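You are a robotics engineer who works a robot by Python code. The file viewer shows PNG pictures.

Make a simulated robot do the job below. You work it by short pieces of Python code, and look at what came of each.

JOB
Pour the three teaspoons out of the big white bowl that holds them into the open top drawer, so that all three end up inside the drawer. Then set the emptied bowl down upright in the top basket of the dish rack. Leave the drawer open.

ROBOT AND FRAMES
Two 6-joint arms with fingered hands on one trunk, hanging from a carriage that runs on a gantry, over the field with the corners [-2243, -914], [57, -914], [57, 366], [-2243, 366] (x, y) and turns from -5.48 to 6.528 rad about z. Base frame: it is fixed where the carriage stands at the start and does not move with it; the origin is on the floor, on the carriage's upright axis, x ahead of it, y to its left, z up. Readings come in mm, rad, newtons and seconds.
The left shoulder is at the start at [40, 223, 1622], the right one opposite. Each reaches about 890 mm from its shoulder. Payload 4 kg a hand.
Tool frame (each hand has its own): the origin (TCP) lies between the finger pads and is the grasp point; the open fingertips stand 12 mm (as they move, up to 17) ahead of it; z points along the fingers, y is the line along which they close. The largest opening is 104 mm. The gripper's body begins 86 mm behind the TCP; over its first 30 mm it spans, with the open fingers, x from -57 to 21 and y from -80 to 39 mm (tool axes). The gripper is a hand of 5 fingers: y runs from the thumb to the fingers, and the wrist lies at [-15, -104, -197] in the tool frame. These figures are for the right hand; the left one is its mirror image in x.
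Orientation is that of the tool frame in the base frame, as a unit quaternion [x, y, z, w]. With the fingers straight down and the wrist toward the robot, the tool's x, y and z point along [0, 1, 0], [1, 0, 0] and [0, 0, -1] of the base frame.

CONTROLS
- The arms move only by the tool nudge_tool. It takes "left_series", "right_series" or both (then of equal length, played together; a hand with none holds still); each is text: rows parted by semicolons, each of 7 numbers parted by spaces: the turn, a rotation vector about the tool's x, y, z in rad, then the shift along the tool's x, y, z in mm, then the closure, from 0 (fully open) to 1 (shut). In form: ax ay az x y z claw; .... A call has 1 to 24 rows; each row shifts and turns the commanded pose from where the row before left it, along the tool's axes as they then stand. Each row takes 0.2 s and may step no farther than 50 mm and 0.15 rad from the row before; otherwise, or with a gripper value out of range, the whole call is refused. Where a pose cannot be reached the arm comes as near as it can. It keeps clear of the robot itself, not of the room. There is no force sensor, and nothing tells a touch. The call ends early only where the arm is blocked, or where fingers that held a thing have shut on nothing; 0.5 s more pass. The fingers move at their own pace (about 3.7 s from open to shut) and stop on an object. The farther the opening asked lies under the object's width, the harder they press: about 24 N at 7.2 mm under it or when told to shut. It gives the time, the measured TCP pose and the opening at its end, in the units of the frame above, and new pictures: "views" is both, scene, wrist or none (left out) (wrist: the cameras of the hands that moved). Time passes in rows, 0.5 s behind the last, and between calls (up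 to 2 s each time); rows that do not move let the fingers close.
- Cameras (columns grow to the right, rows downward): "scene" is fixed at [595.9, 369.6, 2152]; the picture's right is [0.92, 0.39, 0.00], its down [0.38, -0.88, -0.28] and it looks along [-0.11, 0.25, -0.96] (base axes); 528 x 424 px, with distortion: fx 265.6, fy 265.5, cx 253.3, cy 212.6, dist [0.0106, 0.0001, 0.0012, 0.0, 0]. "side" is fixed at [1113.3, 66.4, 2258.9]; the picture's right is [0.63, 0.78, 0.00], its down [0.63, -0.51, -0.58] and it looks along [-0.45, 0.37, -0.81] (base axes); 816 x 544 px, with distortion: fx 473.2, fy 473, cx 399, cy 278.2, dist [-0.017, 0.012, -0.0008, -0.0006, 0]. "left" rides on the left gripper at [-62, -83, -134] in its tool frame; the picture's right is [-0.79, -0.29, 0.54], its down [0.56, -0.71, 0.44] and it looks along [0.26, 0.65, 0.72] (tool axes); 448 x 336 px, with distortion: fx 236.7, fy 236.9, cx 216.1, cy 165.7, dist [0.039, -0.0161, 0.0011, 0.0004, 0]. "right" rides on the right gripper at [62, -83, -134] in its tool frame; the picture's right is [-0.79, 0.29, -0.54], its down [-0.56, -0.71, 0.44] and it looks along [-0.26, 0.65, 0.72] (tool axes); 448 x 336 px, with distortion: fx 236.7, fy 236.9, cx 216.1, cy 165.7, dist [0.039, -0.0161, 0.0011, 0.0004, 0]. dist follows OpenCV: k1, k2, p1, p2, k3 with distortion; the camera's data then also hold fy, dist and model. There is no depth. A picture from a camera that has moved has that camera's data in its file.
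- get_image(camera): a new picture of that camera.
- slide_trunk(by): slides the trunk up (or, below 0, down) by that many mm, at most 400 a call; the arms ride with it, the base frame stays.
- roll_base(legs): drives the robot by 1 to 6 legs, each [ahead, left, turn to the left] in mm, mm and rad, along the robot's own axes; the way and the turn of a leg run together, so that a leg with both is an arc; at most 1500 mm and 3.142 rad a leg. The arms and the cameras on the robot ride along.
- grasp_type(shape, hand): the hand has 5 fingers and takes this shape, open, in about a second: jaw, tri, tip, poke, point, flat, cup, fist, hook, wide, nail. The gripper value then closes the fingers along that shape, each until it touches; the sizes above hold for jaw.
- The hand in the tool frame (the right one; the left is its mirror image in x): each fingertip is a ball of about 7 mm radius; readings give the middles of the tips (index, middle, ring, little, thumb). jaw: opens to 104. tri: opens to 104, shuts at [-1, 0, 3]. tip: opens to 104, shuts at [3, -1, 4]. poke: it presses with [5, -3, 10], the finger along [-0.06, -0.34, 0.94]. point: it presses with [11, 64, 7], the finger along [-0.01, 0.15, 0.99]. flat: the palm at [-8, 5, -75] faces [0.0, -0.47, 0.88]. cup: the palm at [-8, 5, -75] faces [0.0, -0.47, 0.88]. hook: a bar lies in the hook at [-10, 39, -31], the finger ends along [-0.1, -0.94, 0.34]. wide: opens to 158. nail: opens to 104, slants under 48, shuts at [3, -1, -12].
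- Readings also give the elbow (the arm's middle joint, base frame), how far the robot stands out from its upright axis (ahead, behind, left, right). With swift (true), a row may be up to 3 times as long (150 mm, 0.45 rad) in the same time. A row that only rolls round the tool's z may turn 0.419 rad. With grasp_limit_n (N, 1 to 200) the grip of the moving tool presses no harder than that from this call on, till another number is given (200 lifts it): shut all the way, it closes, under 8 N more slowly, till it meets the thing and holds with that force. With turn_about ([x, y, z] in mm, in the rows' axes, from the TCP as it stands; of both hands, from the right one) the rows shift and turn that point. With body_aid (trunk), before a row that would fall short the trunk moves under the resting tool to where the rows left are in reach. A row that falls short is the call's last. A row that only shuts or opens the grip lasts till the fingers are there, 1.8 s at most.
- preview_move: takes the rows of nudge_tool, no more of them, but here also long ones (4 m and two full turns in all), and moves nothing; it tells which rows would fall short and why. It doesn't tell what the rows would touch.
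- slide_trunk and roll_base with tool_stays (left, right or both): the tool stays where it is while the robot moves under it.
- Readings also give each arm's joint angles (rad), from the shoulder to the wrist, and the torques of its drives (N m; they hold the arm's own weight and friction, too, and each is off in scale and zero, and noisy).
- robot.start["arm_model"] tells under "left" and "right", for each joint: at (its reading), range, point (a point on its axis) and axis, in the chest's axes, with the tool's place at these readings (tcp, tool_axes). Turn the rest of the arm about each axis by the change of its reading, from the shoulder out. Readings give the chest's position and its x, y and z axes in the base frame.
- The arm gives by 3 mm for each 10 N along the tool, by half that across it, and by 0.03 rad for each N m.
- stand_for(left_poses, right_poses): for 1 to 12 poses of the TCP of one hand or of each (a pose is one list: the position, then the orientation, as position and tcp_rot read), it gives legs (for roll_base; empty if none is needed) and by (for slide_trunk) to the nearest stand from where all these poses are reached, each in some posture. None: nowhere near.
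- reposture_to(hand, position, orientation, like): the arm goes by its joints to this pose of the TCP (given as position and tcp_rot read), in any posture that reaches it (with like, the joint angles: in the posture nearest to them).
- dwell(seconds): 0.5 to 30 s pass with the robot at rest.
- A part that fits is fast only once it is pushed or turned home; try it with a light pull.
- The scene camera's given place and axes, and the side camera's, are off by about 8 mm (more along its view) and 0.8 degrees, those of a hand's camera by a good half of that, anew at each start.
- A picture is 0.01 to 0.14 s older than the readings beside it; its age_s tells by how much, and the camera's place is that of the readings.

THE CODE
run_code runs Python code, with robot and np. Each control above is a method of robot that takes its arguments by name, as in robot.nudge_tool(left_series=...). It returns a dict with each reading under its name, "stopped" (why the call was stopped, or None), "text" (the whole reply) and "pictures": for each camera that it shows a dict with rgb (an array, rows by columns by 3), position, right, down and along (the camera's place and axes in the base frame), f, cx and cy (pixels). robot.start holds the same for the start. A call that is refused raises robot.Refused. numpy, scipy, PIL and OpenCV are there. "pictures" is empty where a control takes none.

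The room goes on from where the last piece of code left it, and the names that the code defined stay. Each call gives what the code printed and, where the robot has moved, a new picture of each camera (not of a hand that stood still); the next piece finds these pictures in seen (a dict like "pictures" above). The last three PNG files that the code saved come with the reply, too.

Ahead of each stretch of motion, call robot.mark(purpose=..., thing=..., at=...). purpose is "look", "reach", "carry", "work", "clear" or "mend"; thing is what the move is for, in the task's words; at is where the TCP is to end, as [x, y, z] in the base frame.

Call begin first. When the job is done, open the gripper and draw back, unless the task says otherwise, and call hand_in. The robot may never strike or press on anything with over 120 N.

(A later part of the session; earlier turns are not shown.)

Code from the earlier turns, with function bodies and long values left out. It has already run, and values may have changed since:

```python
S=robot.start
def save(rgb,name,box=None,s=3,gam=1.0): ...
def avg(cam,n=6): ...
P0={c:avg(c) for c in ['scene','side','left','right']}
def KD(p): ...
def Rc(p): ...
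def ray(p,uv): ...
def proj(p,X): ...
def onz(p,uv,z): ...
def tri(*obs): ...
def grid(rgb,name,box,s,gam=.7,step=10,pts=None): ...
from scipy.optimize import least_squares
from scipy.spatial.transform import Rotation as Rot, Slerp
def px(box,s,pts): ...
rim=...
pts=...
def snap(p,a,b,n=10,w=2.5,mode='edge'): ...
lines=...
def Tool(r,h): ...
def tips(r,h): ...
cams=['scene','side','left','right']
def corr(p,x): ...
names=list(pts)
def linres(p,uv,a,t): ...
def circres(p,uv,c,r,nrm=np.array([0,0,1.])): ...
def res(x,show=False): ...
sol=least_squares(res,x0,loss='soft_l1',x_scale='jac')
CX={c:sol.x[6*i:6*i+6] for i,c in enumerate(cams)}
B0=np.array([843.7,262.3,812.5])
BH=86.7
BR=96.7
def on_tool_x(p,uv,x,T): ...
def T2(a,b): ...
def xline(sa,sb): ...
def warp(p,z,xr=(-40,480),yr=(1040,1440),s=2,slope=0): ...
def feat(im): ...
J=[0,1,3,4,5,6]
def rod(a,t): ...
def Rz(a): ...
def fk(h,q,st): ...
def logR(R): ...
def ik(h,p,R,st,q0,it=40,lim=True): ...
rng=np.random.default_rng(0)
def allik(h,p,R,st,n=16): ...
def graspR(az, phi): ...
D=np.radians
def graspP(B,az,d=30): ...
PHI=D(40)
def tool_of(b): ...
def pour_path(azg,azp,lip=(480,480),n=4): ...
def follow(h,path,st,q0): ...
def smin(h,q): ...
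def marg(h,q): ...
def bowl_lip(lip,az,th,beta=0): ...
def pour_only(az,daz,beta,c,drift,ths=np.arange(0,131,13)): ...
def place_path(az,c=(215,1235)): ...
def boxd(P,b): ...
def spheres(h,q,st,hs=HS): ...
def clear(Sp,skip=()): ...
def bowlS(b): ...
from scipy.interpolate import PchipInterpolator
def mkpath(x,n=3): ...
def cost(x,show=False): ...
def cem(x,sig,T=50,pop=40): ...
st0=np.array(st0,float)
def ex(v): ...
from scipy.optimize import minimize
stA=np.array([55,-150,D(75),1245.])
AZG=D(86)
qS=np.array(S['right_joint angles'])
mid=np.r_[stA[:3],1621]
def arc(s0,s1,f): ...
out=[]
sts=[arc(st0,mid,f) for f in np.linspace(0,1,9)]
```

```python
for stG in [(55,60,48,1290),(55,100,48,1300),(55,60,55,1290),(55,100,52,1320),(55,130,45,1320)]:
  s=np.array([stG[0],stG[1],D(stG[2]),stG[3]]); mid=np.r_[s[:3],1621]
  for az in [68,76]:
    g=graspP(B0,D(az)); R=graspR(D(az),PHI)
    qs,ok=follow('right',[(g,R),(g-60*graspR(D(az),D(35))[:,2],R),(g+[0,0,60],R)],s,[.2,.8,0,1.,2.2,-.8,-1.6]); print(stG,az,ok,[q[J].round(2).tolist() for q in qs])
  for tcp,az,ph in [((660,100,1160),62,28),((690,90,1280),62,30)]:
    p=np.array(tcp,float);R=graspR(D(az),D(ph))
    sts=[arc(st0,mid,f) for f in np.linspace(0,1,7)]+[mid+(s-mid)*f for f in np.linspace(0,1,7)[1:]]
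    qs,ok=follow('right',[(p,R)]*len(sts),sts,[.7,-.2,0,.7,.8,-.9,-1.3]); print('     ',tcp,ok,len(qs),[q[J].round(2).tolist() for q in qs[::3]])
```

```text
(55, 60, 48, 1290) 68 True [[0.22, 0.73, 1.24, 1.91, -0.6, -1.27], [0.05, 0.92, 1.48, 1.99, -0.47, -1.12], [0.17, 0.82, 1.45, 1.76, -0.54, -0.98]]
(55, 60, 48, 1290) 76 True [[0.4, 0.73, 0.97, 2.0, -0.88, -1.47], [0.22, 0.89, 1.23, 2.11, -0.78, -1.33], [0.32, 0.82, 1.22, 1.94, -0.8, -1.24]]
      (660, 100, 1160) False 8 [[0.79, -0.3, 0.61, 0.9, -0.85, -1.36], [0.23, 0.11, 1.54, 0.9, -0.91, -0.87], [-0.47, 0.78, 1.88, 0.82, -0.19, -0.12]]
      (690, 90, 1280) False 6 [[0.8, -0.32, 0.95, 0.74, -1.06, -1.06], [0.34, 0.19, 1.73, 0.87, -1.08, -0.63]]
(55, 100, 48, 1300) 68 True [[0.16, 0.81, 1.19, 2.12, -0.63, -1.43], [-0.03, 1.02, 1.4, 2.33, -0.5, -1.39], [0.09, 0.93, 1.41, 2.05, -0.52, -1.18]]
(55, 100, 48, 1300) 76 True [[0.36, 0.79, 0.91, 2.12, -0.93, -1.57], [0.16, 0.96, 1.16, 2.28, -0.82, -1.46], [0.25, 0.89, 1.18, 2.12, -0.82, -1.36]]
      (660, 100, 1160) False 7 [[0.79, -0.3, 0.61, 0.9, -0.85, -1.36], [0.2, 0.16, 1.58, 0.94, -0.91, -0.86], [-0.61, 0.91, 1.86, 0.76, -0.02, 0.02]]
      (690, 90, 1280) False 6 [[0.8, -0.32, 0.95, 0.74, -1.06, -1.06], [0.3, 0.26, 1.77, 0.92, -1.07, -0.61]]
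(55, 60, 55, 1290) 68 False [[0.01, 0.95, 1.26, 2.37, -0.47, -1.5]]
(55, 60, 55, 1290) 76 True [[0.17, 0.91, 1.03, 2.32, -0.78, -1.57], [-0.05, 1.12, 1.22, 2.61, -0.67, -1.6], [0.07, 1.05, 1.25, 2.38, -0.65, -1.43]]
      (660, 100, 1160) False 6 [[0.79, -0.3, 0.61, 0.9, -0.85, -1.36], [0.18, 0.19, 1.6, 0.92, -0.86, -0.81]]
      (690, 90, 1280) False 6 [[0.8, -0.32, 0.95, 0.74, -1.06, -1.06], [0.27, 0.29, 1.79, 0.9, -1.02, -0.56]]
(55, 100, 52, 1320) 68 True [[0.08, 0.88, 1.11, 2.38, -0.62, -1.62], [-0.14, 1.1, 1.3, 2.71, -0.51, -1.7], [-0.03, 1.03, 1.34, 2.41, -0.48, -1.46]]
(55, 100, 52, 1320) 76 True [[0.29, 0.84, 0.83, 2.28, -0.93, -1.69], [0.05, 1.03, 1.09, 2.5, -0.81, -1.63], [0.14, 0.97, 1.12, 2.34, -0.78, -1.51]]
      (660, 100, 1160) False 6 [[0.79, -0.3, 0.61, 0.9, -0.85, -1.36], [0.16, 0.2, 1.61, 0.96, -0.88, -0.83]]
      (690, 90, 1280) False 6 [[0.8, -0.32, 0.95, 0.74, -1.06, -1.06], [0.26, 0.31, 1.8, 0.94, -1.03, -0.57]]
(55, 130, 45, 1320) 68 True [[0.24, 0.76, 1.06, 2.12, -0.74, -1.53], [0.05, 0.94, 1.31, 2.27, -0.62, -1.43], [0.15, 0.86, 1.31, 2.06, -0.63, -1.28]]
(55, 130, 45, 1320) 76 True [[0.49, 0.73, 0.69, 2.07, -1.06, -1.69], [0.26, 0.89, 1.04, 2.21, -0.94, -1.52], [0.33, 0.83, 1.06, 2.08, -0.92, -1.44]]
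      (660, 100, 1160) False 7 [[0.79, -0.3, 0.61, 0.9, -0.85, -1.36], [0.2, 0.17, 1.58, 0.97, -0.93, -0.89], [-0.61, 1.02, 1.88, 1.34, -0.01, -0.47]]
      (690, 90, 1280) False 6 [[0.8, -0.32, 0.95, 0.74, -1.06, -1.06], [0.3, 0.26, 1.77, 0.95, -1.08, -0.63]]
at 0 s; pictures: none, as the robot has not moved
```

```python
def lin(a,b,n,ease=False):
    f=np.linspace(0,1,n+1)[1:]
    if ease: f=f*f*(3-2*f)
    sl=Slerp([0,1],Rot.from_matrix([a[1],b[1]])); return [(a[0]+(b[0]-a[0])*t,sl(t).as_matrix()) for t in f]
def pose(p,az,ph): return np.array(p,float),graspR(D(az),D(ph))
def sim(stG,I1,I2,az,show=True):
    s=np.array([stG[0],stG[1],D(stG[2]),stG[3]]); mid=np.r_[s[:3],1621]
    R=graspR(D(az),D(43)); g=graspP(B0,D(az),33)+R@[11,1,0]; pre=(g-60*graspR(D(az),D(35))[:,2],R)
    path=[I1]*7+lin(I1,I2,6)+[I2]*6+lin(I2,pre,6)+lin(pre,(g,R),3)
    sts=[arc(st0,mid,f) for f in np.linspace(0,1,7)]+[mid]*6+[mid+(s-mid)*f for f in np.linspace(0,1,7)[1:]]+[s]*9
    qs,ok=follow('right',path,sts,[.7,-.2,0,.7,.8,-.9,-1.3]); print(stG,ok,len(qs))
    if show: print(np.array(qs)[::3][:,J].round(2))
sim((55,110,42,1290),pose((635,95,1120),62,18),pose((790,150,1160),70,30),74)
sim((55,130,40,1280),pose((635,105,1125),62,20),pose((785,150,1160),70,30),72)
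sim((55,80,45,1290),pose((635,105,1125),62,20),pose((795,150,1170),72,30),75)
print()
for stP in [(55,80,80,1290),(55,80,88,1290),(55,130,88,1290),(55,130,95,1290),(55,180,92,1290)]:
    s=np.array([stP[0],stP[1],D(stP[2]),stP[3]])
    keys=[[430,540,930,165,0],[450,500,725,178,60],[510,490,700,188,95],[575,500,715,198,135]]
    K=PchipInterpolator([0,60,95,135],keys)(np.arange(0,136,15))
    q=np.array([.3,.7,0,1.4,1.7,-1.4,-1.4]); print(stP)
    for k in K:
        b=bowl_lip(k[:3],D(k[3]),D(k[4]),D(18)); q,e=ik('right',*tool_of(b),s,q,lim=False)
        if k[4]%30<1 or k[4]>100: print('  ',k.round(),q[J].round(2),round(e,4),clear(spheres('right',q,s)),clear(bowlS(b)))
```

```text
(55, 110, 42, 1290) True 28
[[ 0.77 -0.35  0.58  0.65 -0.83 -1.23]
 [ 0.23  0.04  1.51  0.72 -1.03 -0.86]
 [-0.39  0.71  1.86  0.95 -0.47 -0.36]
 [-0.12  0.75  1.62  1.42 -0.56 -0.79]
 [ 0.22  0.7   1.21  1.72 -0.78 -1.21]
 [ 0.13  0.99  1.66  1.61 -0.71 -0.65]
 [ 0.31  1.23  1.8   1.63 -0.81 -0.32]
 [ 0.16  1.07  1.65  1.84 -0.66 -0.78]
 [ 0.25  0.83  1.24  2.11 -0.82 -1.38]
 [ 0.41  0.67  0.97  2.02 -0.92 -1.53]]
(55, 130, 40, 1280) True 28
[[ 0.76 -0.35  0.6   0.68 -0.83 -1.25]
 [ 0.22  0.03  1.52  0.75 -1.02 -0.88]
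 [-0.37  0.71  1.86  1.04 -0.46 -0.45]
 [-0.11  0.74  1.61  1.48 -0.58 -0.86]
 [ 0.23  0.7   1.21  1.73 -0.81 -1.23]
 [ 0.15  0.99  1.67  1.63 -0.74 -0.67]
 [ 0.35  1.21  1.8   1.65 -0.87 -0.34]
 [ 0.17  1.08  1.67  1.83 -0.67 -0.75]
 [ 0.23  0.83  1.3   2.08 -0.78 -1.33]
 [ 0.38  0.68  1.06  1.99 -0.87 -1.46]]
(55, 80, 45, 1290) True 28
[[ 0.76 -0.35  0.6   0.68 -0.83 -1.25]
 [ 0.23  0.02  1.51  0.72 -0.99 -0.85]
 [-0.39  0.66  1.87  0.83 -0.44 -0.26]
 [-0.14  0.75  1.64  1.38 -0.51 -0.73]
 [ 0.22  0.73  1.23  1.73 -0.77 -1.19]
 [ 0.13  1.03  1.66  1.63 -0.7  -0.64]
 [ 0.32  1.26  1.78  1.66 -0.82 -0.32]
 [ 0.14  1.11  1.65  1.87 -0.63 -0.77]
 [ 0.23  0.85  1.24  2.14 -0.78 -1.39]
 [ 0.39  0.69  0.98  2.04 -0.88 -1.53]]

(55, 80, 80, 1290)
   [430. 540. 930. 165.   0.] [ 0.42  0.84  0.89  2.08 -1.64 -1.66] 0.0 (96.8, 'counter1') (110.6, 'counter1')
   [436. 516. 797. 171.  30.] [ 0.25  0.83  1.34  1.63 -1.47 -1.56] 0.0 (68.2, 'counter1') (77.7, 'counter1')
   [450. 500. 725. 178.  60.] [ 0.16  0.61  1.78  0.91 -1.58 -1.42] 0.0 (100.7, 'counter1') (64.1, 'dfloor')
   [501. 490. 701. 187.  90.] [ 0.1   0.18  1.93  0.04 -1.66 -1.8 ] 0.0 (137.5, 'counter1') (39.8, 'dfloor')
   [527. 491. 701. 191. 105.] [ 0.   -0.03  1.92 -0.35 -1.44 -1.98] 0.0 (157.6, 'counter1') (39.7, 'dfloor')
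   [551. 494. 705. 194. 120.] [-0.13 -0.16  1.85 -0.69 -1.09 -2.  ] 0.0 (140.5, 'dfront') (43.8, 'dfloor')
   [575. 500. 715. 198. 135.] [-0.24 -0.16  1.69 -1.1  -0.77 -1.71] 0.0 (91.2, 'dfront') (54.1, 'dfloor')
(55, 80, 88, 1290)
   [430. 540. 930. 165.   0.] [ 0.12  1.05  0.95  2.42 -1.53 -1.76] 0.0001 (96.8, 'counter1') (110.6, 'counter1')
   [436. 516. 797. 171.  30.] [-0.09  1.13  1.41  2.   -1.18 -1.64] 0.0 (68.2, 'counter1') (77.7, 'counter1')
   [450. 500. 725. 178.  60.] [-0.17  1.    1.89  1.17 -1.21 -1.22] 0.0 (100.7, 'counter1') (64.1, 'dfloor')
   [501. 490. 701. 187.  90.] [-0.1   0.46  2.06  0.24 -1.61 -1.51] 0.0 (137.5, 'counter1') (39.8, 'dfloor')
   [527. 491. 701. 191. 105.] [-0.14  0.19  2.04 -0.23 -1.49 -1.76] 0.0 (157.6, 'counter1') (39.7, 'dfloor')
   [551. 494. 705. 194. 120.] [-0.24  0.    1.94 -0.63 -1.18 -1.82] 0.0 (140.5, 'dfront') (43.8, 'dfloor')
   [575. 500. 715. 198. 135.] [-0.33 -0.04  1.77 -1.05 -0.89 -1.58] 0.0001 (89.0, 'dfront') (54.1, 'dfloor')
(55, 130, 88, 1290)
   [430. 540. 930. 165.   0.] [-0.15  1.17  1.06  2.66 -1.46 -1.88] 0.0 (96.8, 'counter1') (110.6, 'counter1')
   [436. 516. 797. 171.  30.] [-0.42  1.37  1.49  2.38 -0.96 -1.85] 0.0 (68.2, 'counter1') (77.7, 'counter1')
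   [450. 500. 725. 178.  60.] [-0.9   2.09  1.96  2.58 -0.04 -1.83] 0.2014 (140.4, 'counter1') (64.1, 'dfloor')
   [501. 490. 701. 187.  90.] [-1.13  2.55  2.06  3.54  0.55 -2.67] 0.0 (137.5, 'counter1') (39.8, 'dfloor')
   [527. 491. 701. 191. 105.] [-1.33  2.89  2.13  3.57  0.89 -2.43] 0.0 (157.6, 'counter1') (39.7, 'dfloor')
   [551. 494. 705. 194. 120.] [-1.54  3.13  2.06  3.77  1.15 -2.4 ] 0.0 (140.5, 'dfront') (43.8, 'dfloor')
   [575. 500. 715. 198. 135.] [-1.75  3.23  1.89  3.96  1.38 -2.49] 0.0 (105.6, 'dfront') (54.1, 'dfloor')
(55, 130, 95, 1290)
   [430. 540. 930. 165.   0.] [-0.52  1.33  1.    3.06 -1.45 -2.12] 0.0001 (96.8, 'counter1') (110.6, 'counter1')
   [436. 516. 797. 171.  30.] [-0.68  1.53  1.42  2.88 -0.76 -2.23] 0.1661 (79.6, 'counter1') (77.7, 'counter1')
   [450. 500. 725. 178.  60.] [-0.41  1.83  1.91  2.88 -0.02 -2.17] 1.2171 (243.3, 'counter2') (64.1, 'dfloor')
   [501. 490. 701. 187.  90.] [-0.75  1.71  2.05  3.89  0.81 -3.7 ] 0.0 (137.5, 'counter1') (39.8, 'dfloor')
   [527. 491. 701. 191. 105.] [-0.51  1.16  2.19  3.5   1.35 -4.12] 0.0 (157.6, 'counter1') (39.7, 'dfloor')
   [551. 494. 705. 194. 120.] [-0.53  0.78  2.27  2.99  1.48 -4.42] 0.0 (140.6, 'dfront') (43.8, 'dfloor')
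   [575. 500. 715. 198. 135.] [-0.6   0.45  2.22  2.48  1.3  -4.62] 0.0 (105.6, 'dfront') (54.1, 'dfloor')
(55, 180, 92, 1290)
   [430. 540. 930. 165.   0.] [-0.67  1.39  1.07  3.17 -1.46 -2.23] 0.0 (96.8, 'counter1') (110.6, 'counter1')
   [436. 516. 797. 171.  30.] [-1.03  1.72  1.39  3.38 -0.83 -2.67] 0.2567 (72.8, 'counter1') (77.7, 'counter1')
   [450. 500. 725. 178.  60.] [-0.55  1.86  1.88  3.38 -0.1  -2.69] 0.9991 (209.0, 'counter2') (64.1, 'dfloor')
   [501. 490. 701. 187.  90.] [ 0.02  2.06  2.16  3.47  0.17 -2.7 ] 1.9696 (316.9, 'rackF') (39.8, 'dfloor')
   [527. 491. 701. 191. 105.] [-1.39  2.7   2.28  3.46  1.12 -2.41] 0.0 (157.6, 'counter1') (39.7, 'dfloor')
   [551. 494. 705. 194. 120.] [-1.66  3.05  2.18  3.71  1.35 -2.25] 0.0 (140.5, 'dfront') (43.8, 'dfloor')
   [575. 500. 715. 198. 135.] [-1.87  3.18  1.99  3.95  1.52 -2.32] 0.0 (105.6, 'dfront') (54.1, 'dfloor')
at 0 s; pictures: none, as the robot has not moved
```

```python
def quat(R): return Rot.from_matrix(R).as_quat().tolist()
def stand(r): return np.array([r['chest position'][0],r['chest position'][1],np.arctan2(r['chest axes'][0][1],r['chest axes'][0][0]),r['chest position'][2]],float)
def rep(r):
    global last; last=r
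    print('stopped:',r['stopped'],'| t',r['clock'],'| pos',r['right_position'],'open',r['right_opening'],'| q',r['right_joint angles'],'| base',r['robot x, y, heading'],r['chest position'],'| left',r['left_position'])
I1=pose((637,103,1127),62,20)
q1,e=ik('right',*I1,st0,[.76,-.35,0,.6,.68,-.83,-1.25]); print(q1,e)
robot.mark(purpose='reach',thing='big white bowl',at=[813,191,872])
r=robot.reposture_to(hand='right',position=I1[0].tolist(),orientation=quat(I1[1]),like=q1.tolist()); rep(r)
if r['stopped'] is None and np.abs(np.array(r['right_joint angles'])-q1).max()<.2:
    r=robot.roll_base(legs=[[78,56,float(D(45))]],tool_stays='right'); rep(r); print(r['text'])
```

```text
[ 0.764 -0.349  0.     0.597  0.686 -0.83  -1.249] 1.845270081884278e-05
stopped: None | t 3.0 | pos [636.7, 102.9, 1127.1] open 103.8 | q [0.768, -0.347, 0.0, 0.59, 0.688, -0.831, -1.251] | base [0.3, 1.7, 0.001] [0.3, -0.5, 1620.9] | left [378.4, 419.9, 1083.0]
stopped: None | t 9.8 | pos [638.0, 95.6, 1127.1] open 103.8 | q [-0.379, 0.679, 0.0, 1.859, 0.867, -0.44, -0.281] | base [47.2, 78.0, 0.772] [51.4, 78.5, 1621.3] | left [27.1, 644.8, 1082.7]
clock: 9.8
left_position: [27.1, 644.8, 1082.7]
left_tcp_rot: [0.387, 0.922, 0.0, 0.0]
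left_opening: 103.5
left_shape: jaw
left_fingertips: [[-10.3, 58.3, 3.0], [10.6, 58.9, 3.6], [30.4, 59.9, 0.0], [55.1, 55.1, -18.3], [0.2, -58.8, 1.1]]
left_joint angles: [-0.37, 0.555, 0.0, 1.855, 0.393, -0.808, 0.206]
left_joint torques: [3.56, 9.01, 0.22, 6.39, -0.81, 0.73, -0.01]
left_elbow: [-258.5, 339.8, 1338.7]
right_position: [638.0, 95.6, 1127.1]
right_tcp_rot: [0.241, 0.955, 0.168, 0.042]
right_opening: 103.8
right_shape: jaw
right_fingertips: [[10.6, 57.7, 2.4], [-10.3, 58.7, 4.3], [-31.2, 58.6, -0.2], [-55.2, 55.2, -18.2], [0.3, -59.8, 2.1]]
right_joint angles: [-0.379, 0.679, 0.0, 1.859, 0.867, -0.44, -0.281]
right_joint torques: [4.46, 11.97, 0.05, 6.74, -0.76, 1.24, 0.5]
right_elbow: [335.5, -255.1, 1361.5]
trunk travel left (down, up): [-795.0, 5.0]
robot x, y, heading: [47.2, 78.0, 0.772]
stands out: [503.0, 99.0, 483.0, 512.0]
chest position: [51.4, 78.5, 1621.3]
chest axes: [[0.714, 0.7001, -0.0001], [-0.7001, 0.714, 0.0002], [0.0002, -0.0001, 1.0]]
at 10 s; pictures: scene, right, left, side
```

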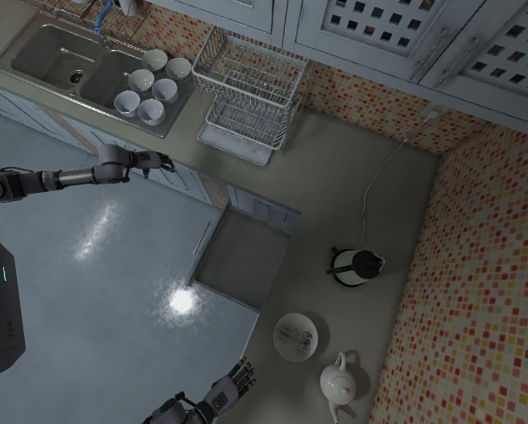

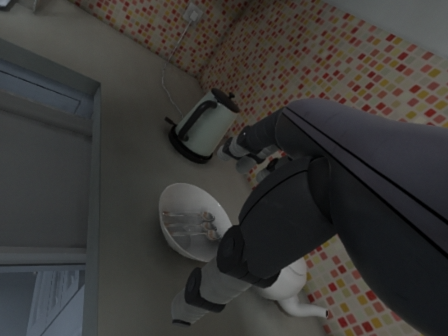

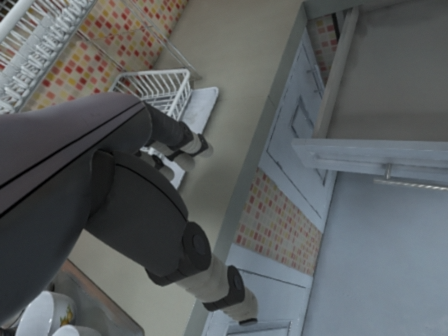

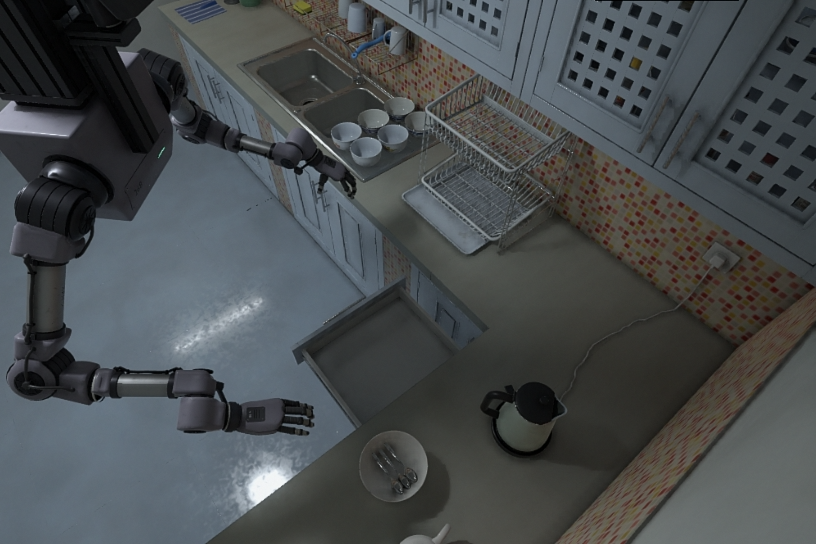

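```python
S1=last
P1={c:avg(c,8) for c in ['left','right']}
C1={c:corr(P1[c],CX[c]) for c in P1}
circ=lambda c,r,n=60: np.array(c)+r*np.c_[np.cos(np.linspace(0,2*np.pi,n)),np.sin(np.linspace(0,2*np.pi,n)),np.zeros(n)]
XP=dict(zip(names,sol.x[34:].reshape(-1,3)))
seg=lambda a,b,n=20: np.linspace(a,b,n)
ov=np.r_[seg([100,1074,1223],[420,1072,1223]),seg([100,1085,1152],[420,1085,1152]),[XP[k] for k in ['cc','df1','df2','lowFR','trayFR','foot','rackFR']]]
grid(P1['left']['rgb'],'a.png',(0,0,240,150),7,gam=.9,pts=proj(C1['left'],ov))
grid(P1['left']['rgb'],'b.png',(220,0,448,230),6,gam=.7,pts=proj(C1['left'],ov))
grid(P1['right']['rgb'],'c.png',(0,0,340,336),4,gam=.6,step=20,pts=proj(C1['right'],np.r_[circ(B0+[0,0,BH],BR),[XP[k] for k in ['cc','kettle','plug','wallc','spout','foot','trayFR']]]))
```

```text
at 10 s; pictures: a.png, b.png, c.png
```

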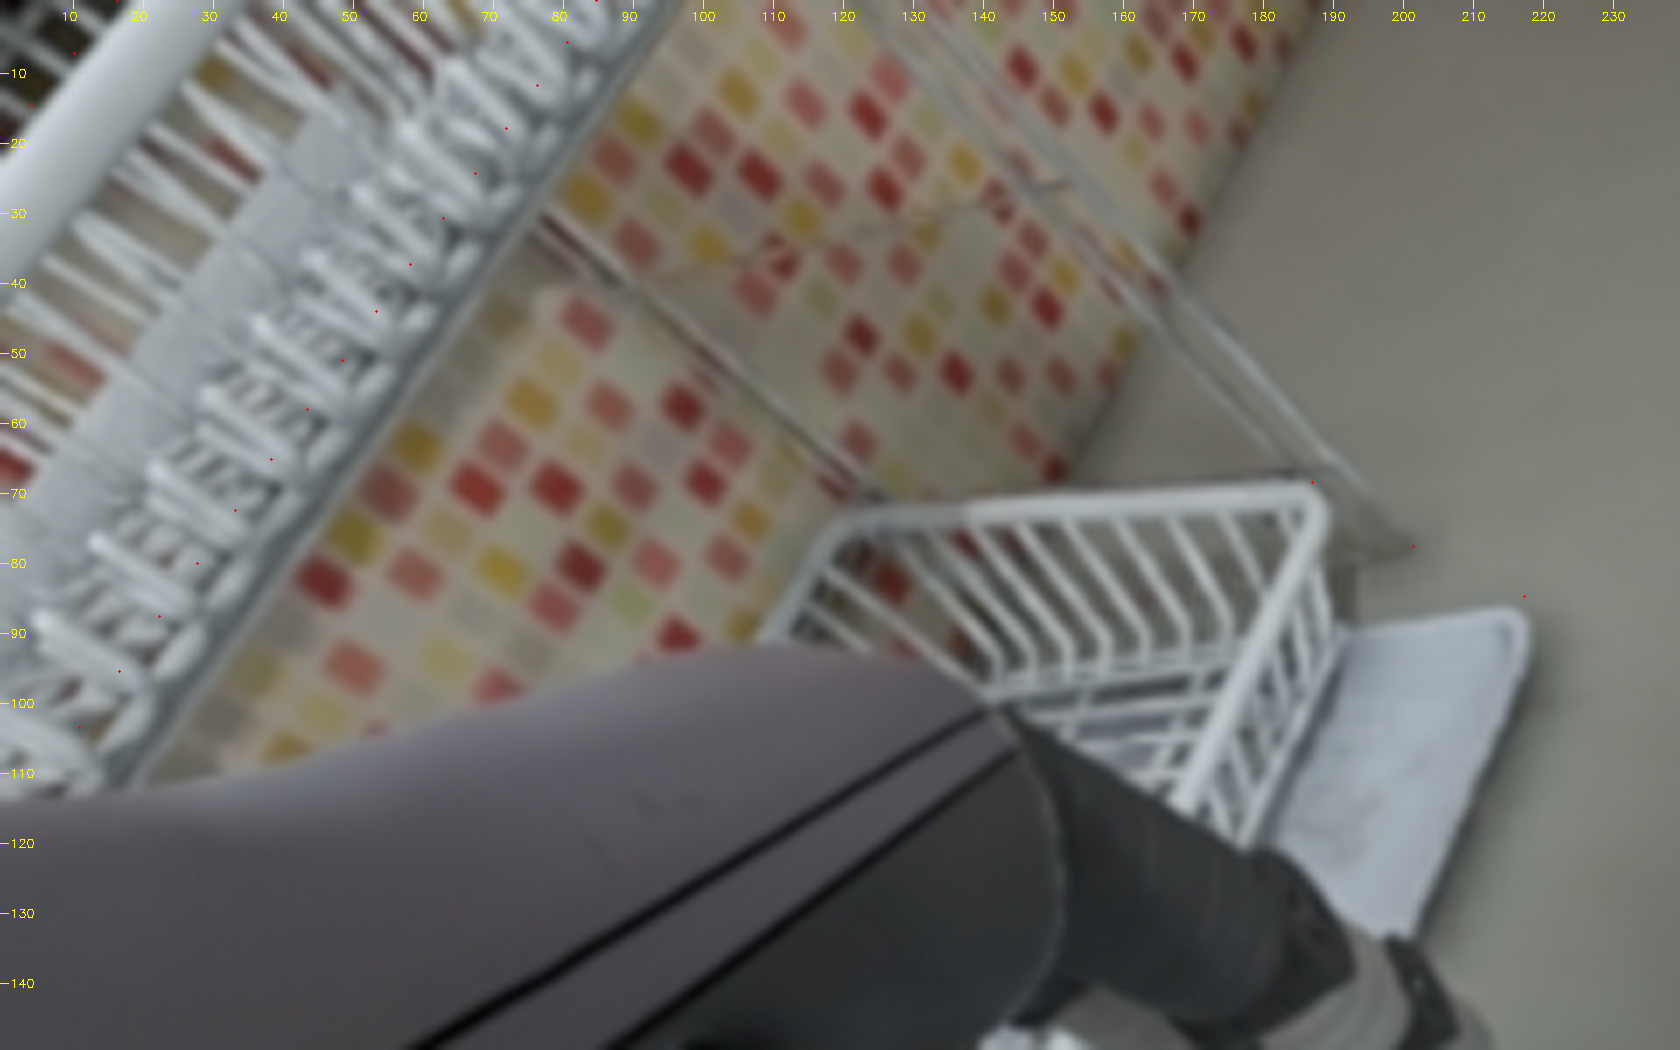

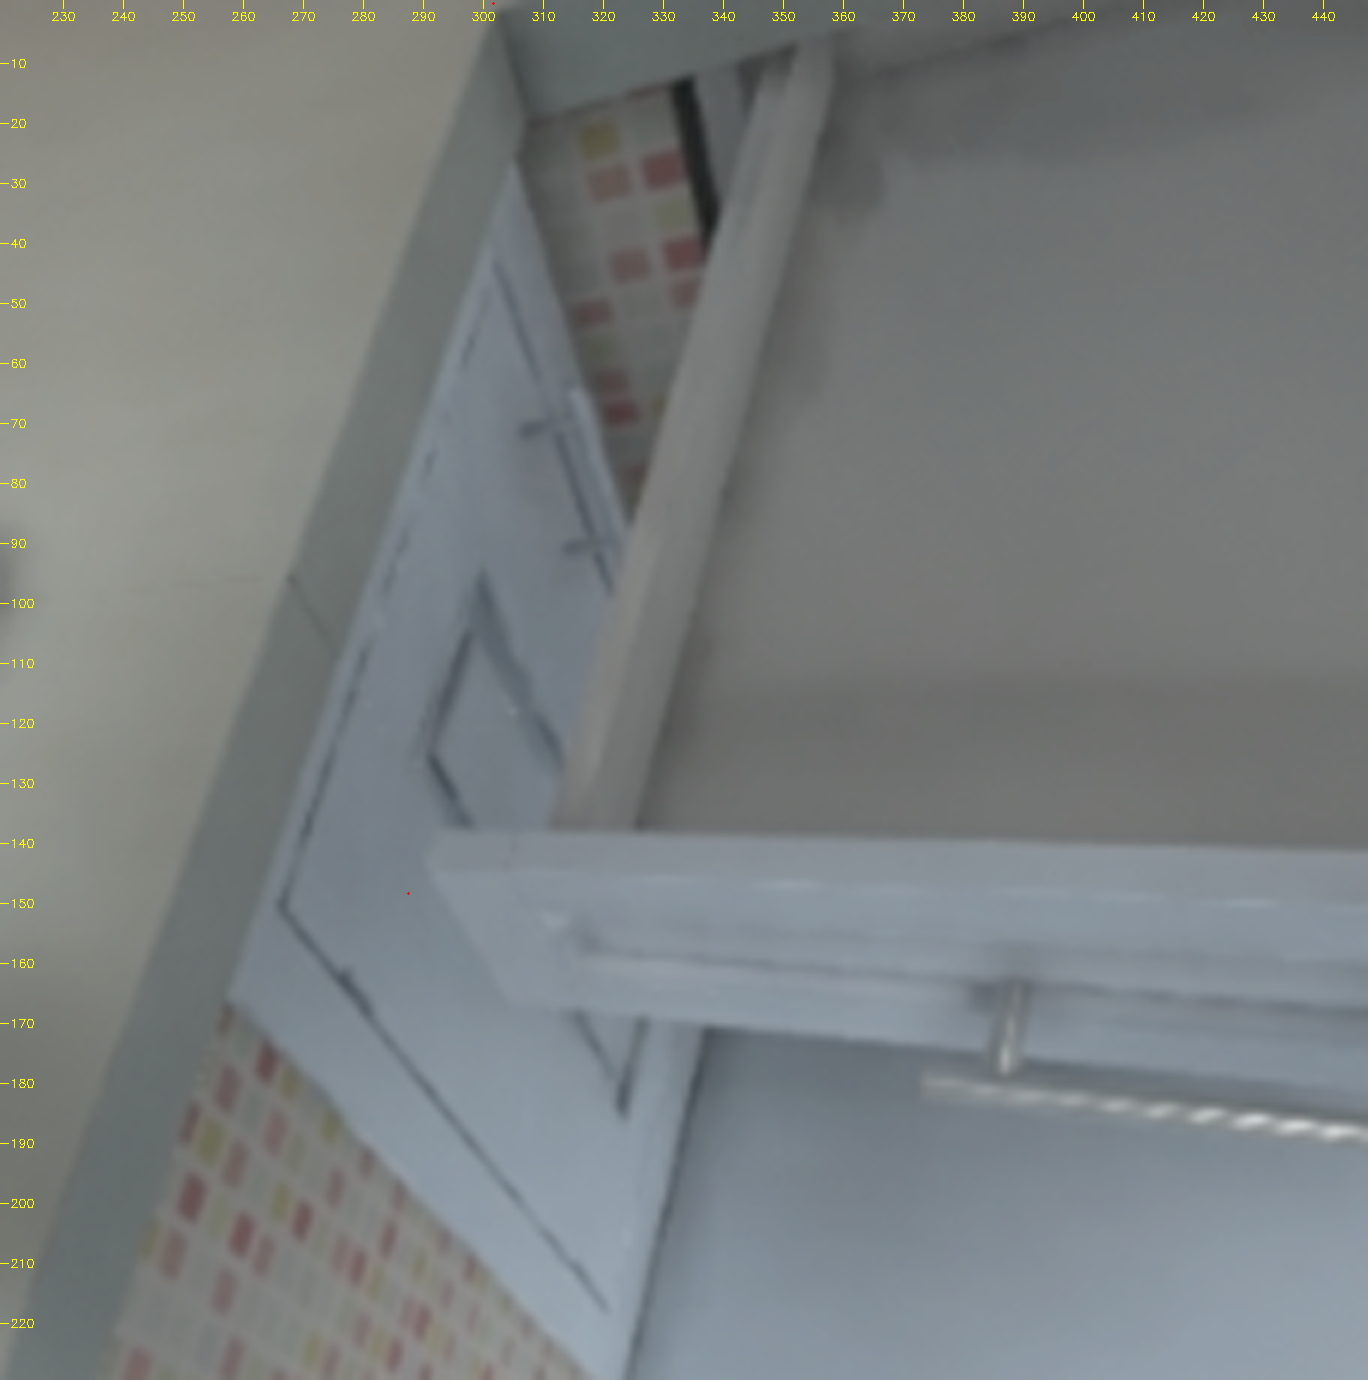

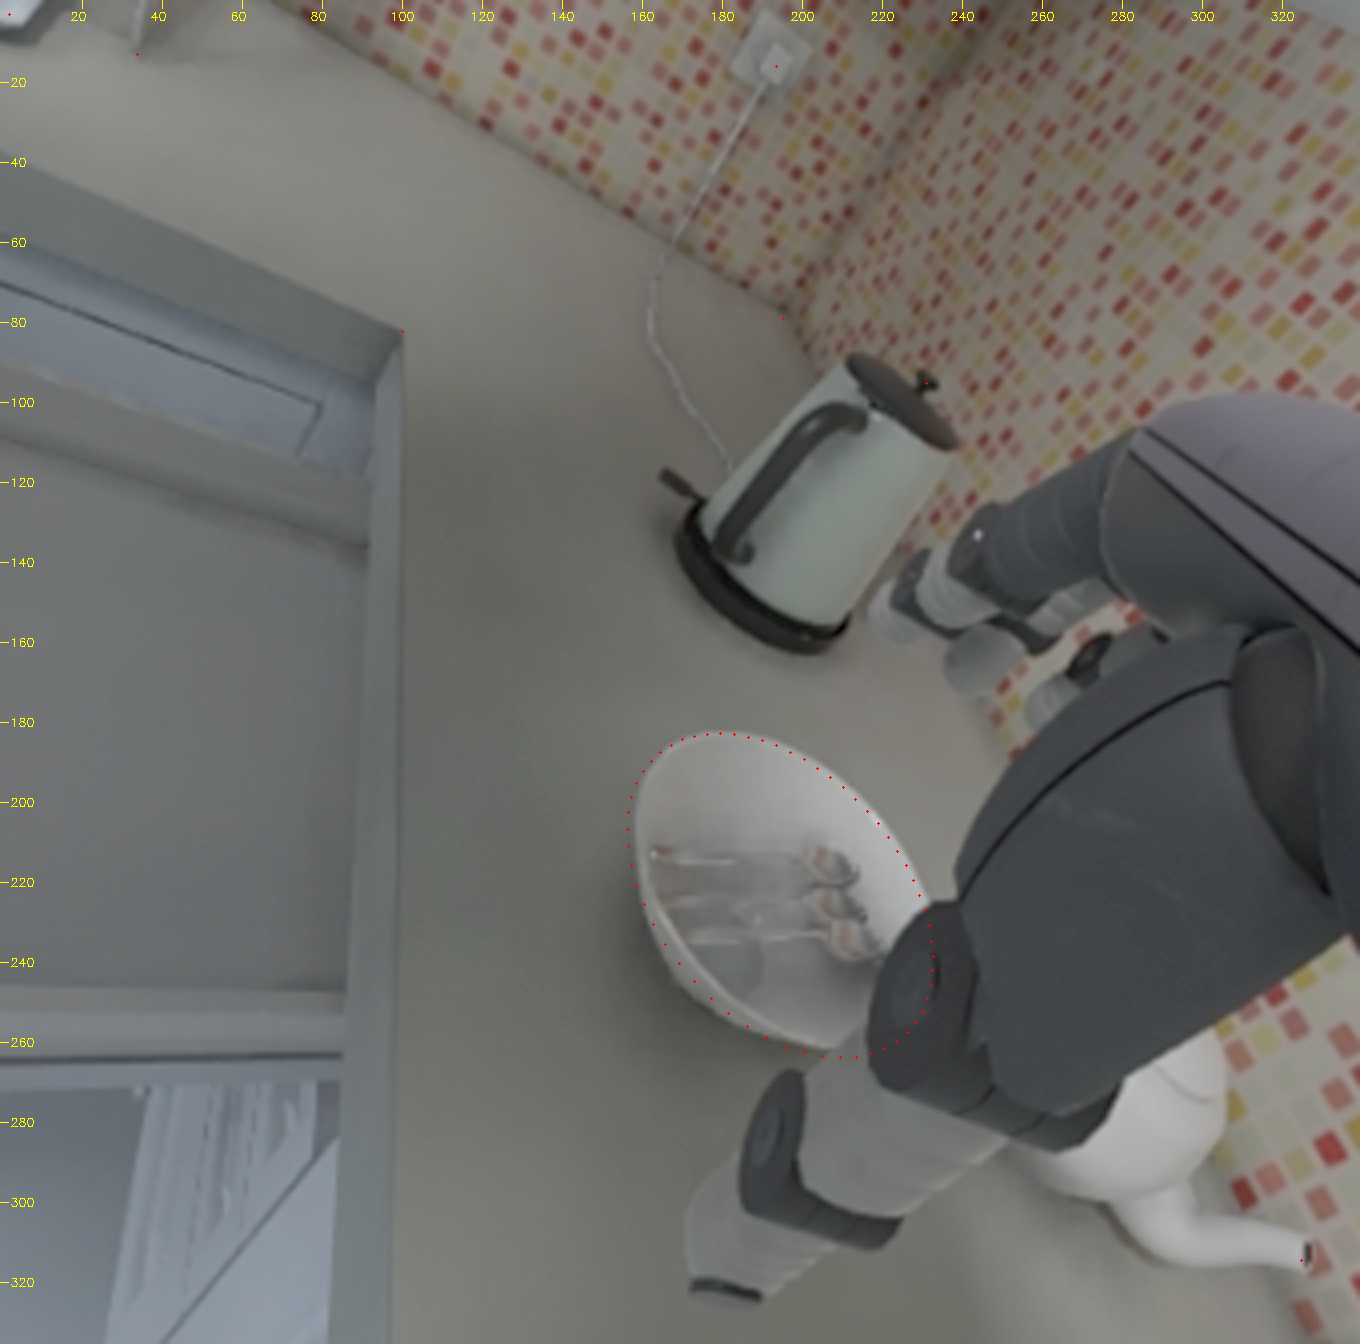

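```python
V={c:(P0[c],c) for c in cams}; V['left1']=(P1['left'],'left'); V['right1']=(P1['right'],'right')
rim['right1']=px((0,0),4,[(720,729),(790,742),(850,783),(900,845),(925,895),(670,745),(642,785),(634,830),(645,895),(680,958),(730,1008),(790,1040),(828,1048)])
for k,uv in {'cc':(403,332),'kettle':(928,380),'plug':(776,66),'spout':(1308,1253),'foot':(138,50)}.items(): pts[k]['right1']=px((0,0),4,uv)
pts['cc']['left1']=px((220,0),6,(498,12)); pts['foot']['left1']=px((0,0),7,(1410,548)); pts['lowFR']['left1']=px((0,0),7,(1316,497)); pts['trayFR']['left1']=px((0,0),7,(1522,615)); pts['df2']['left1']=px((220,0),6,(427,866))
lines['L1']['right1']=snap(P1['right'],(100.3,90),(97,325),10,2)
lines['L2']['right1']=snap(P1['right'],(5,40),(92,79),6,2)
lines['L2']['left1']=snap(P1['left'],(300,9),(221,222),10,2)
RAIL={'scene':px((180,10),8,[(160,525),(450,632),(780,759)]),'side':px((390,60),7,[(300,388),(550,572),(780,742)]),'left1':px((0,0),7,[(135,0),(0,168)])}
def cams_of(x):
    ex_=[v for v in V if v not in ('scene','side')]; n0=36+3*len(names)
    return {v:corr(V[v][0],x[6*cams.index(V[v][1]):6*cams.index(V[v][1])+6]+(x[n0+6*ex_.index(v):n0+6*ex_.index(v)+6] if v in ex_ else 0)) for v in V}
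TIPS={'right':{0:(223.8,153.0),1:(242.5,165.8),4:(180,309)},'left':{0:(206.5,150.5),1:(187.5,163.7),4:(248.5,307)}}
def res(x,show=False):
    C=cams_of(x); r=[]; n0=36+3*len(names)
    for i,c in enumerate(cams):
        k=1 if i<2 else .6
        r+=list(x[6*i:6*i+3]/(.009*k))+list(x[6*i+3:6*i+6]/(np.array([5,5,8])*k))
    r+=list((x[n0:].reshape(-1,6)/[.002,.002,.002,1.2,1.2,1.2]).ravel())
    bx,by,bz,br,X1,Y2,Zc,Yu,Zu,yaw,Yr,Zr=x[24:36]; X=dict(zip(names,x[36:n0].reshape(-1,3)))
    ex=np.array([np.cos(yaw),np.sin(yaw),0]);ey=np.array([-np.sin(yaw),np.cos(yaw),0]);ez=np.array([0,0,1.])
    for c,uv in rim.items(): r+=list(circres(C[c],uv,np.array([bx,by,bz]),br)/.6)
    for c,uv in lines['L1'].items(): r+=list(linres(C[c],uv,X1*ex+Zc*ez,ey)/.8)
    for c,uv in lines['L2'].items(): r+=list(linres(C[c],uv,Y2*ey+Zc*ez,ex)/.5)
    for c,uv in lines['L4'].items(): r+=list(linres(C[c],uv,Yu*ey+Zu*ez,ex)/.5)
    for c,uv in RAIL.items(): r+=list(linres(C[c],uv,Yr*ey+Zr*ez,ex)/1.5)
    for k in names:
        for c,uv in pts[k].items(): r+=list((proj(C[c],X[k])-uv)/(1.2 if k[:2]=='sp' else .7))
    r+=[(X['cc'][2]-Zc)/2,(X['wallc'][2]-Zc)/10,(X['sinkc'][2]-Zc-2)/4,(X['foot'][2]-Zc)/8,(X['door1'][2]-X['door3'][2])/2,(X['door2'][2]-X['door3'][2])/2,(X['door2']-X['door3'])@ey/2]
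    r+=list((X['camR']-(P0['right']['position']-10*P0['right']['along']))/6)+list((X['camL']-(P0['left']['position']-10*P0['left']['along']))/8)
    pr,Rr=Tool(S,'right');pl,Rl=Tool(S,'left')
    r+=list(((X['plateR']-pr)@Rr-(X['plateL']-pl)@Rl*[-1,1,1])/2)
    for h,d_ in TIPS.items():
        for i,uv in d_.items(): r+=list((proj(C[h],tips(S,h)[i])-uv)/2)
    if show:
        for k in names: print(k,X[k].round(1),max(np.abs(proj(C[c],X[k])-uv).max() for c,uv in pts[k].items()).round(1))
        return C
    return np.array(r)
x0=np.r_[sol.x[:34],1078,1216,sol.x[34:],np.zeros(24)]
sol2=least_squares(res,x0,loss='soft_l1',x_scale='jac',max_nfev=25)
C=res(sol2.x,True); print(sol2.x[:24].reshape(4,6).round(4)); print(sol2.x[24:36].round(4),sol2.cost)
print(np.sqrt(np.diag(np.linalg.inv(sol2.jac.T@sol2.jac)))[24:36])
CX={c:sol2.x[6*i:6*i+6] for i,c in enumerate(cams)}
def zat(p,uv,y): d=ray(p,uv); return (p['position'][2]+d[:,2]/d[:,1]*(y-p['position'][1])).round(1)
L=C['left1']
print('rail top',zat(L,px((0,0),7,[(110,0),(0,135)]),1078),'bottom',zat(L,px((0,0),7,[(225,0),(0,290)]),1074))
for y in [1110,1130,1365]: print('blobs',y,zat(L,px((0,0),7,[(35,610),(92,535),(150,465),(255,320),(355,190)]),y))
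print('band top',zat(L,px((0,0),7,[(30,490),(150,335),(300,130)]),1368),'band bottom',zat(L,px((0,0),7,[(130,490),(225,365),(330,235)]),1365))
print('lowest',zat(L,px((0,0),7,[(135,790),(400,410),(660,40)]),1090))
```

```text
knob [1074.   164.5  960. ] 0.4
spout [1092.3   41.9  931.6] 0.6
spA [892.4 287.7 877.3] 0.5
spB [892.6 262.8 871.1] 0.2
spC [892.  237.1 878.6] 0.4
cc [674.6 824.3 812.6] 0.5
df1 [265.3 248.  746.7] 0.0
df2 [269.7 767.3 747.3] 1.1
dfloor1 [297.5 290.2 661.1] 0.1
dfloor2 [299.6 720.6 660. ] 0.0
dtop1 [294.7 276.  728.8] 0.6
door1 [ 334.9 1111.2 1485.6] 0.1
door2 [ 416.6 1113.  1484.5] 0.3
rackFL [   9.5 1079.7 1223.6] 0.0
rackFR [ 425.9 1083.9 1220.8] 0.2
lowFL [  13.3 1076.5  886.5] 0.1
lowFR [ 426.3 1079.4  879.4] 0.6
trayFL [-11.8 986.2 826.6] 0.2
trayFR [392.4 984.3 831.4] 0.3
foot [ 459.3 1092.6  815.6] 0.7
kettle [ 996.7  656.5 1053.4] 0.8
plug [1039.3 1409.2 1094.6] 0.4
wallc [1266.7 1438.1  807.8] 1.0
sinkc [-196.   920.7  815.2] 0.3
door3 [ 808.1 1111.9 1485.6] 0.2
brush [-570.1 1164.5 1148.5] 0.2
camR [ 531.3   97.6 1191.9] 0.2
camL [ 289.6  358.7 1232.3] 0.4
plateR [ 615.5   13.3 1167.1] 0.2
plateL [ 372.3  440.9 1203.6] 0.3
[[  0.005  -0.001   0.009  -0.71   -3.22    5.254]
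 [ -0.001   0.      0.005  -3.105   1.353 -10.916]
 [  0.002  -0.003   0.002   1.142  -0.008   4.017]
 [  0.001   0.002  -0.003   1.122   1.367  -1.48 ]]
[ 843.443  263.109  900.352   96.754  671.333  829.213  812.85  1115.819 1442.538   -0.005 1075.95  1223.021] 42.89753732867919
[ 1.958  1.224  2.114  0.449  1.463  3.282  2.536 10.889  9.065  0.003  5.351  3.626]
rail top [1226.4 1226.1] bottom [1211.7 1210.7]
blobs 1110 [1171.  1170.8 1170.  1170.4 1169.8]
blobs 1130 [1169.4 1169.3 1168.4 1168.9 1168.3]
blobs 1365 [1151.5 1151.3 1150.  1150.7 1149.8]
band top [1171.4 1171.2 1172.6] band bottom [1150.3 1149.9 1147.9]
lowest [1137.7 1138.  1137.2]
at 10 s; pictures: none, as the robot has not moved
```

```python
B0=np.array([843.4,263.1,812.9]); BH=87.4; ZF=1151
def rows(path,claw,start=None):
    p,R=start if start is not None else Tool(last,'right'); out=[]
    cl=np.broadcast_to(claw,(len(path),))
    for (p2,R2),c in zip(path,cl):
        out.append(' '.join(f'{v:.5f}' for v in logR(R.T@R2))+' '+' '.join(f'{v:.2f}' for v in R.T@(p2-p))+f' {c:.3f}'); p,R=p2,R2
    return '; '.join(out)
def check(path,st=None,bowl=None,skip=()):
    st=stand(last) if st is None else st
    qs,ok=follow('right',path,st,np.array(last['right_joint angles'])); qs=np.array(qs)
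    pp=[Tool(last,'right')]+list(path)
    print('ik',ok,len(qs),'q end',qs[-1][J].round(2),'max dq',np.abs(np.diff(np.r_[[last['right_joint angles']],qs],axis=0)).max().round(2),'margin',round(min(marg('right',q) for q in qs),2),'q6max',qs[:,5].max().round(2),
      'step',round(max(np.linalg.norm(a[0]-b[0]) for a,b in zip(pp,pp[1:])),1),round(max(np.linalg.norm(logR(a[1].T@b[1])) for a,b in zip(pp,pp[1:])),3),'clear',min(clear(spheres('right',q,st),skip) for q in qs),
      '' if bowl is None else min(clear(bowlS((p+R@bowl[0],R@bowl[1])),skip) for p,R in path))
    return ok
def go(path,claw,**kw):
    r=robot.nudge_tool(right_series=rows(path,claw),**kw); rep(r); return r
I2=pose((792,152,1170),72,30)
path=lin(Tool(last,'right'),I2,9,True)
if check(path):
    r=go(path,np.linspace(.07,.6,9))
    if r['stopped'] is None:
        r=robot.slide_trunk(by=-331,tool_stays='right'); rep(r)
```

```text
ik True 9 q end [ 0.25  0.71  1.21  1.7  -0.78 -1.18] max dq 0.16 margin 0.66 q6max -0.44 step 28.1 0.042 clear (268.8, 'teapot') 
stopped: None | t 12.1 | pos [790.6, 152.1, 1168.9] open 45.2 | q [0.246, 0.707, 0.0, 1.213, 1.695, -0.785, -1.176] | base [47.3, 78.0, 0.772] [51.5, 78.4, 1621.3] | left [27.3, 644.7, 1082.6]
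stopped: None | t 17.6 | pos [791.1, 151.1, 1170.9] open 42.0 | q [0.387, 1.176, 0.0, 1.772, 1.583, -0.902, -0.314] | base [47.3, 78.1, 0.772] [50.1, 80.1, 1291.7] | left [27.1, 644.1, 753.3]
at 18 s; pictures: scene, right, left, side
```

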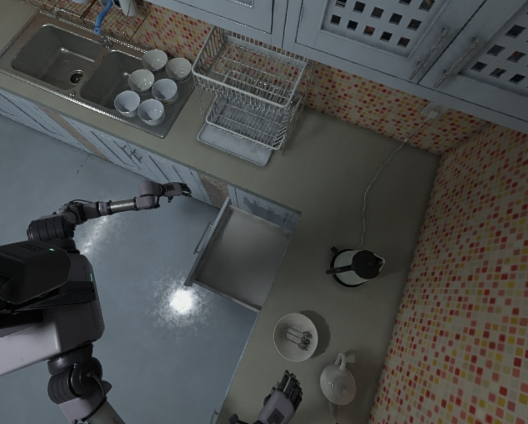

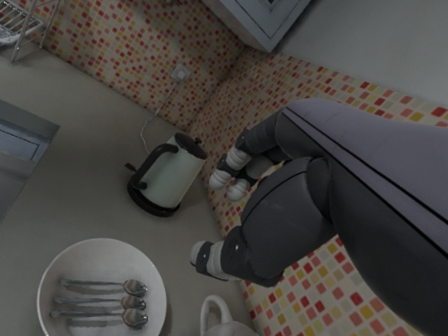

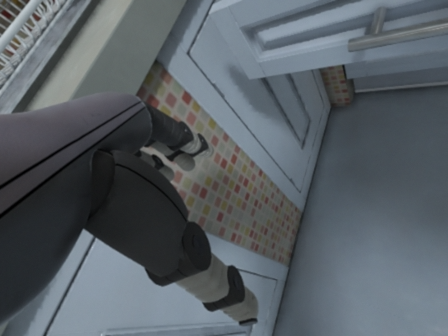

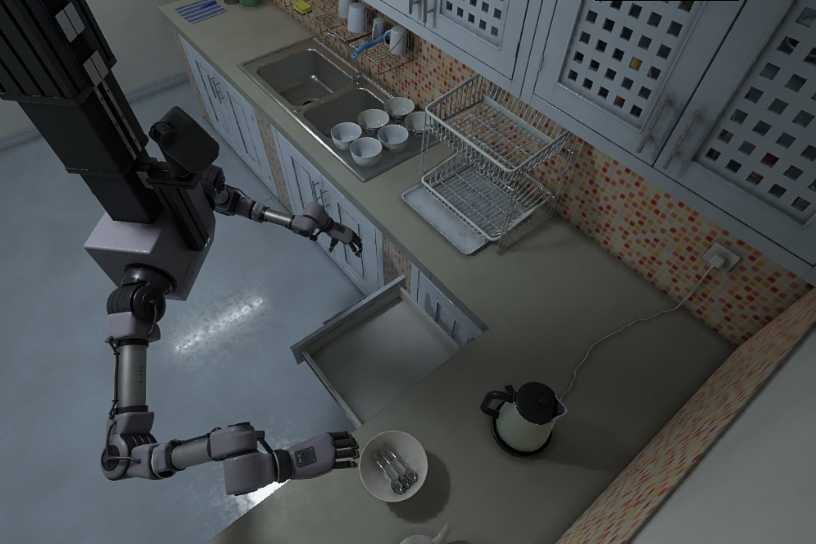

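```python
S2=last; print(S2['right_fingertips'],S2['right_joint torques'])
P2=avg('right',8); C2=corr(P2,CX['right'])
grid(P2['rgb'],'a.png',(20,220,200,336),8,pts=proj(C2,circ(B0+[0,0,BH],BR)))
grid(P2['rgb'],'b.png',(170,90,350,300),6,gam=.55,pts=proj(C2,tips(S2,'right')))
grid(P2['rgb'],'c.png',(0,0,340,170),5,gam=.6,step=20,pts=proj(C2,seg([700,1112,1442.5],[1267,1109,1442.5],30)))
print('handle C end',tri((C['side'],px((340,410),10,(330,432))),(C['left'],px((200,0),10,(770,450))),(C['right1'],px((0,0),4,(680,938)))))
```

```text
[[8.5, 28.3, 4.2], [-10.0, 27.9, 4.1], [-27.2, 28.9, 0.3], [-49.2, 29.0, -11.9], [-0.4, -29.5, 3.0]] [11.05, 16.24, 0.05, 4.27, -0.47, 1.28, 0.37]
handle C end (array([779.8, 238.5, 880.1]), [array([-0.1,  0.8]), array([1.9, 0.5]), array([ 0.8, -2.7])])
at 18 s; pictures: a.png, b.png, c.png
```

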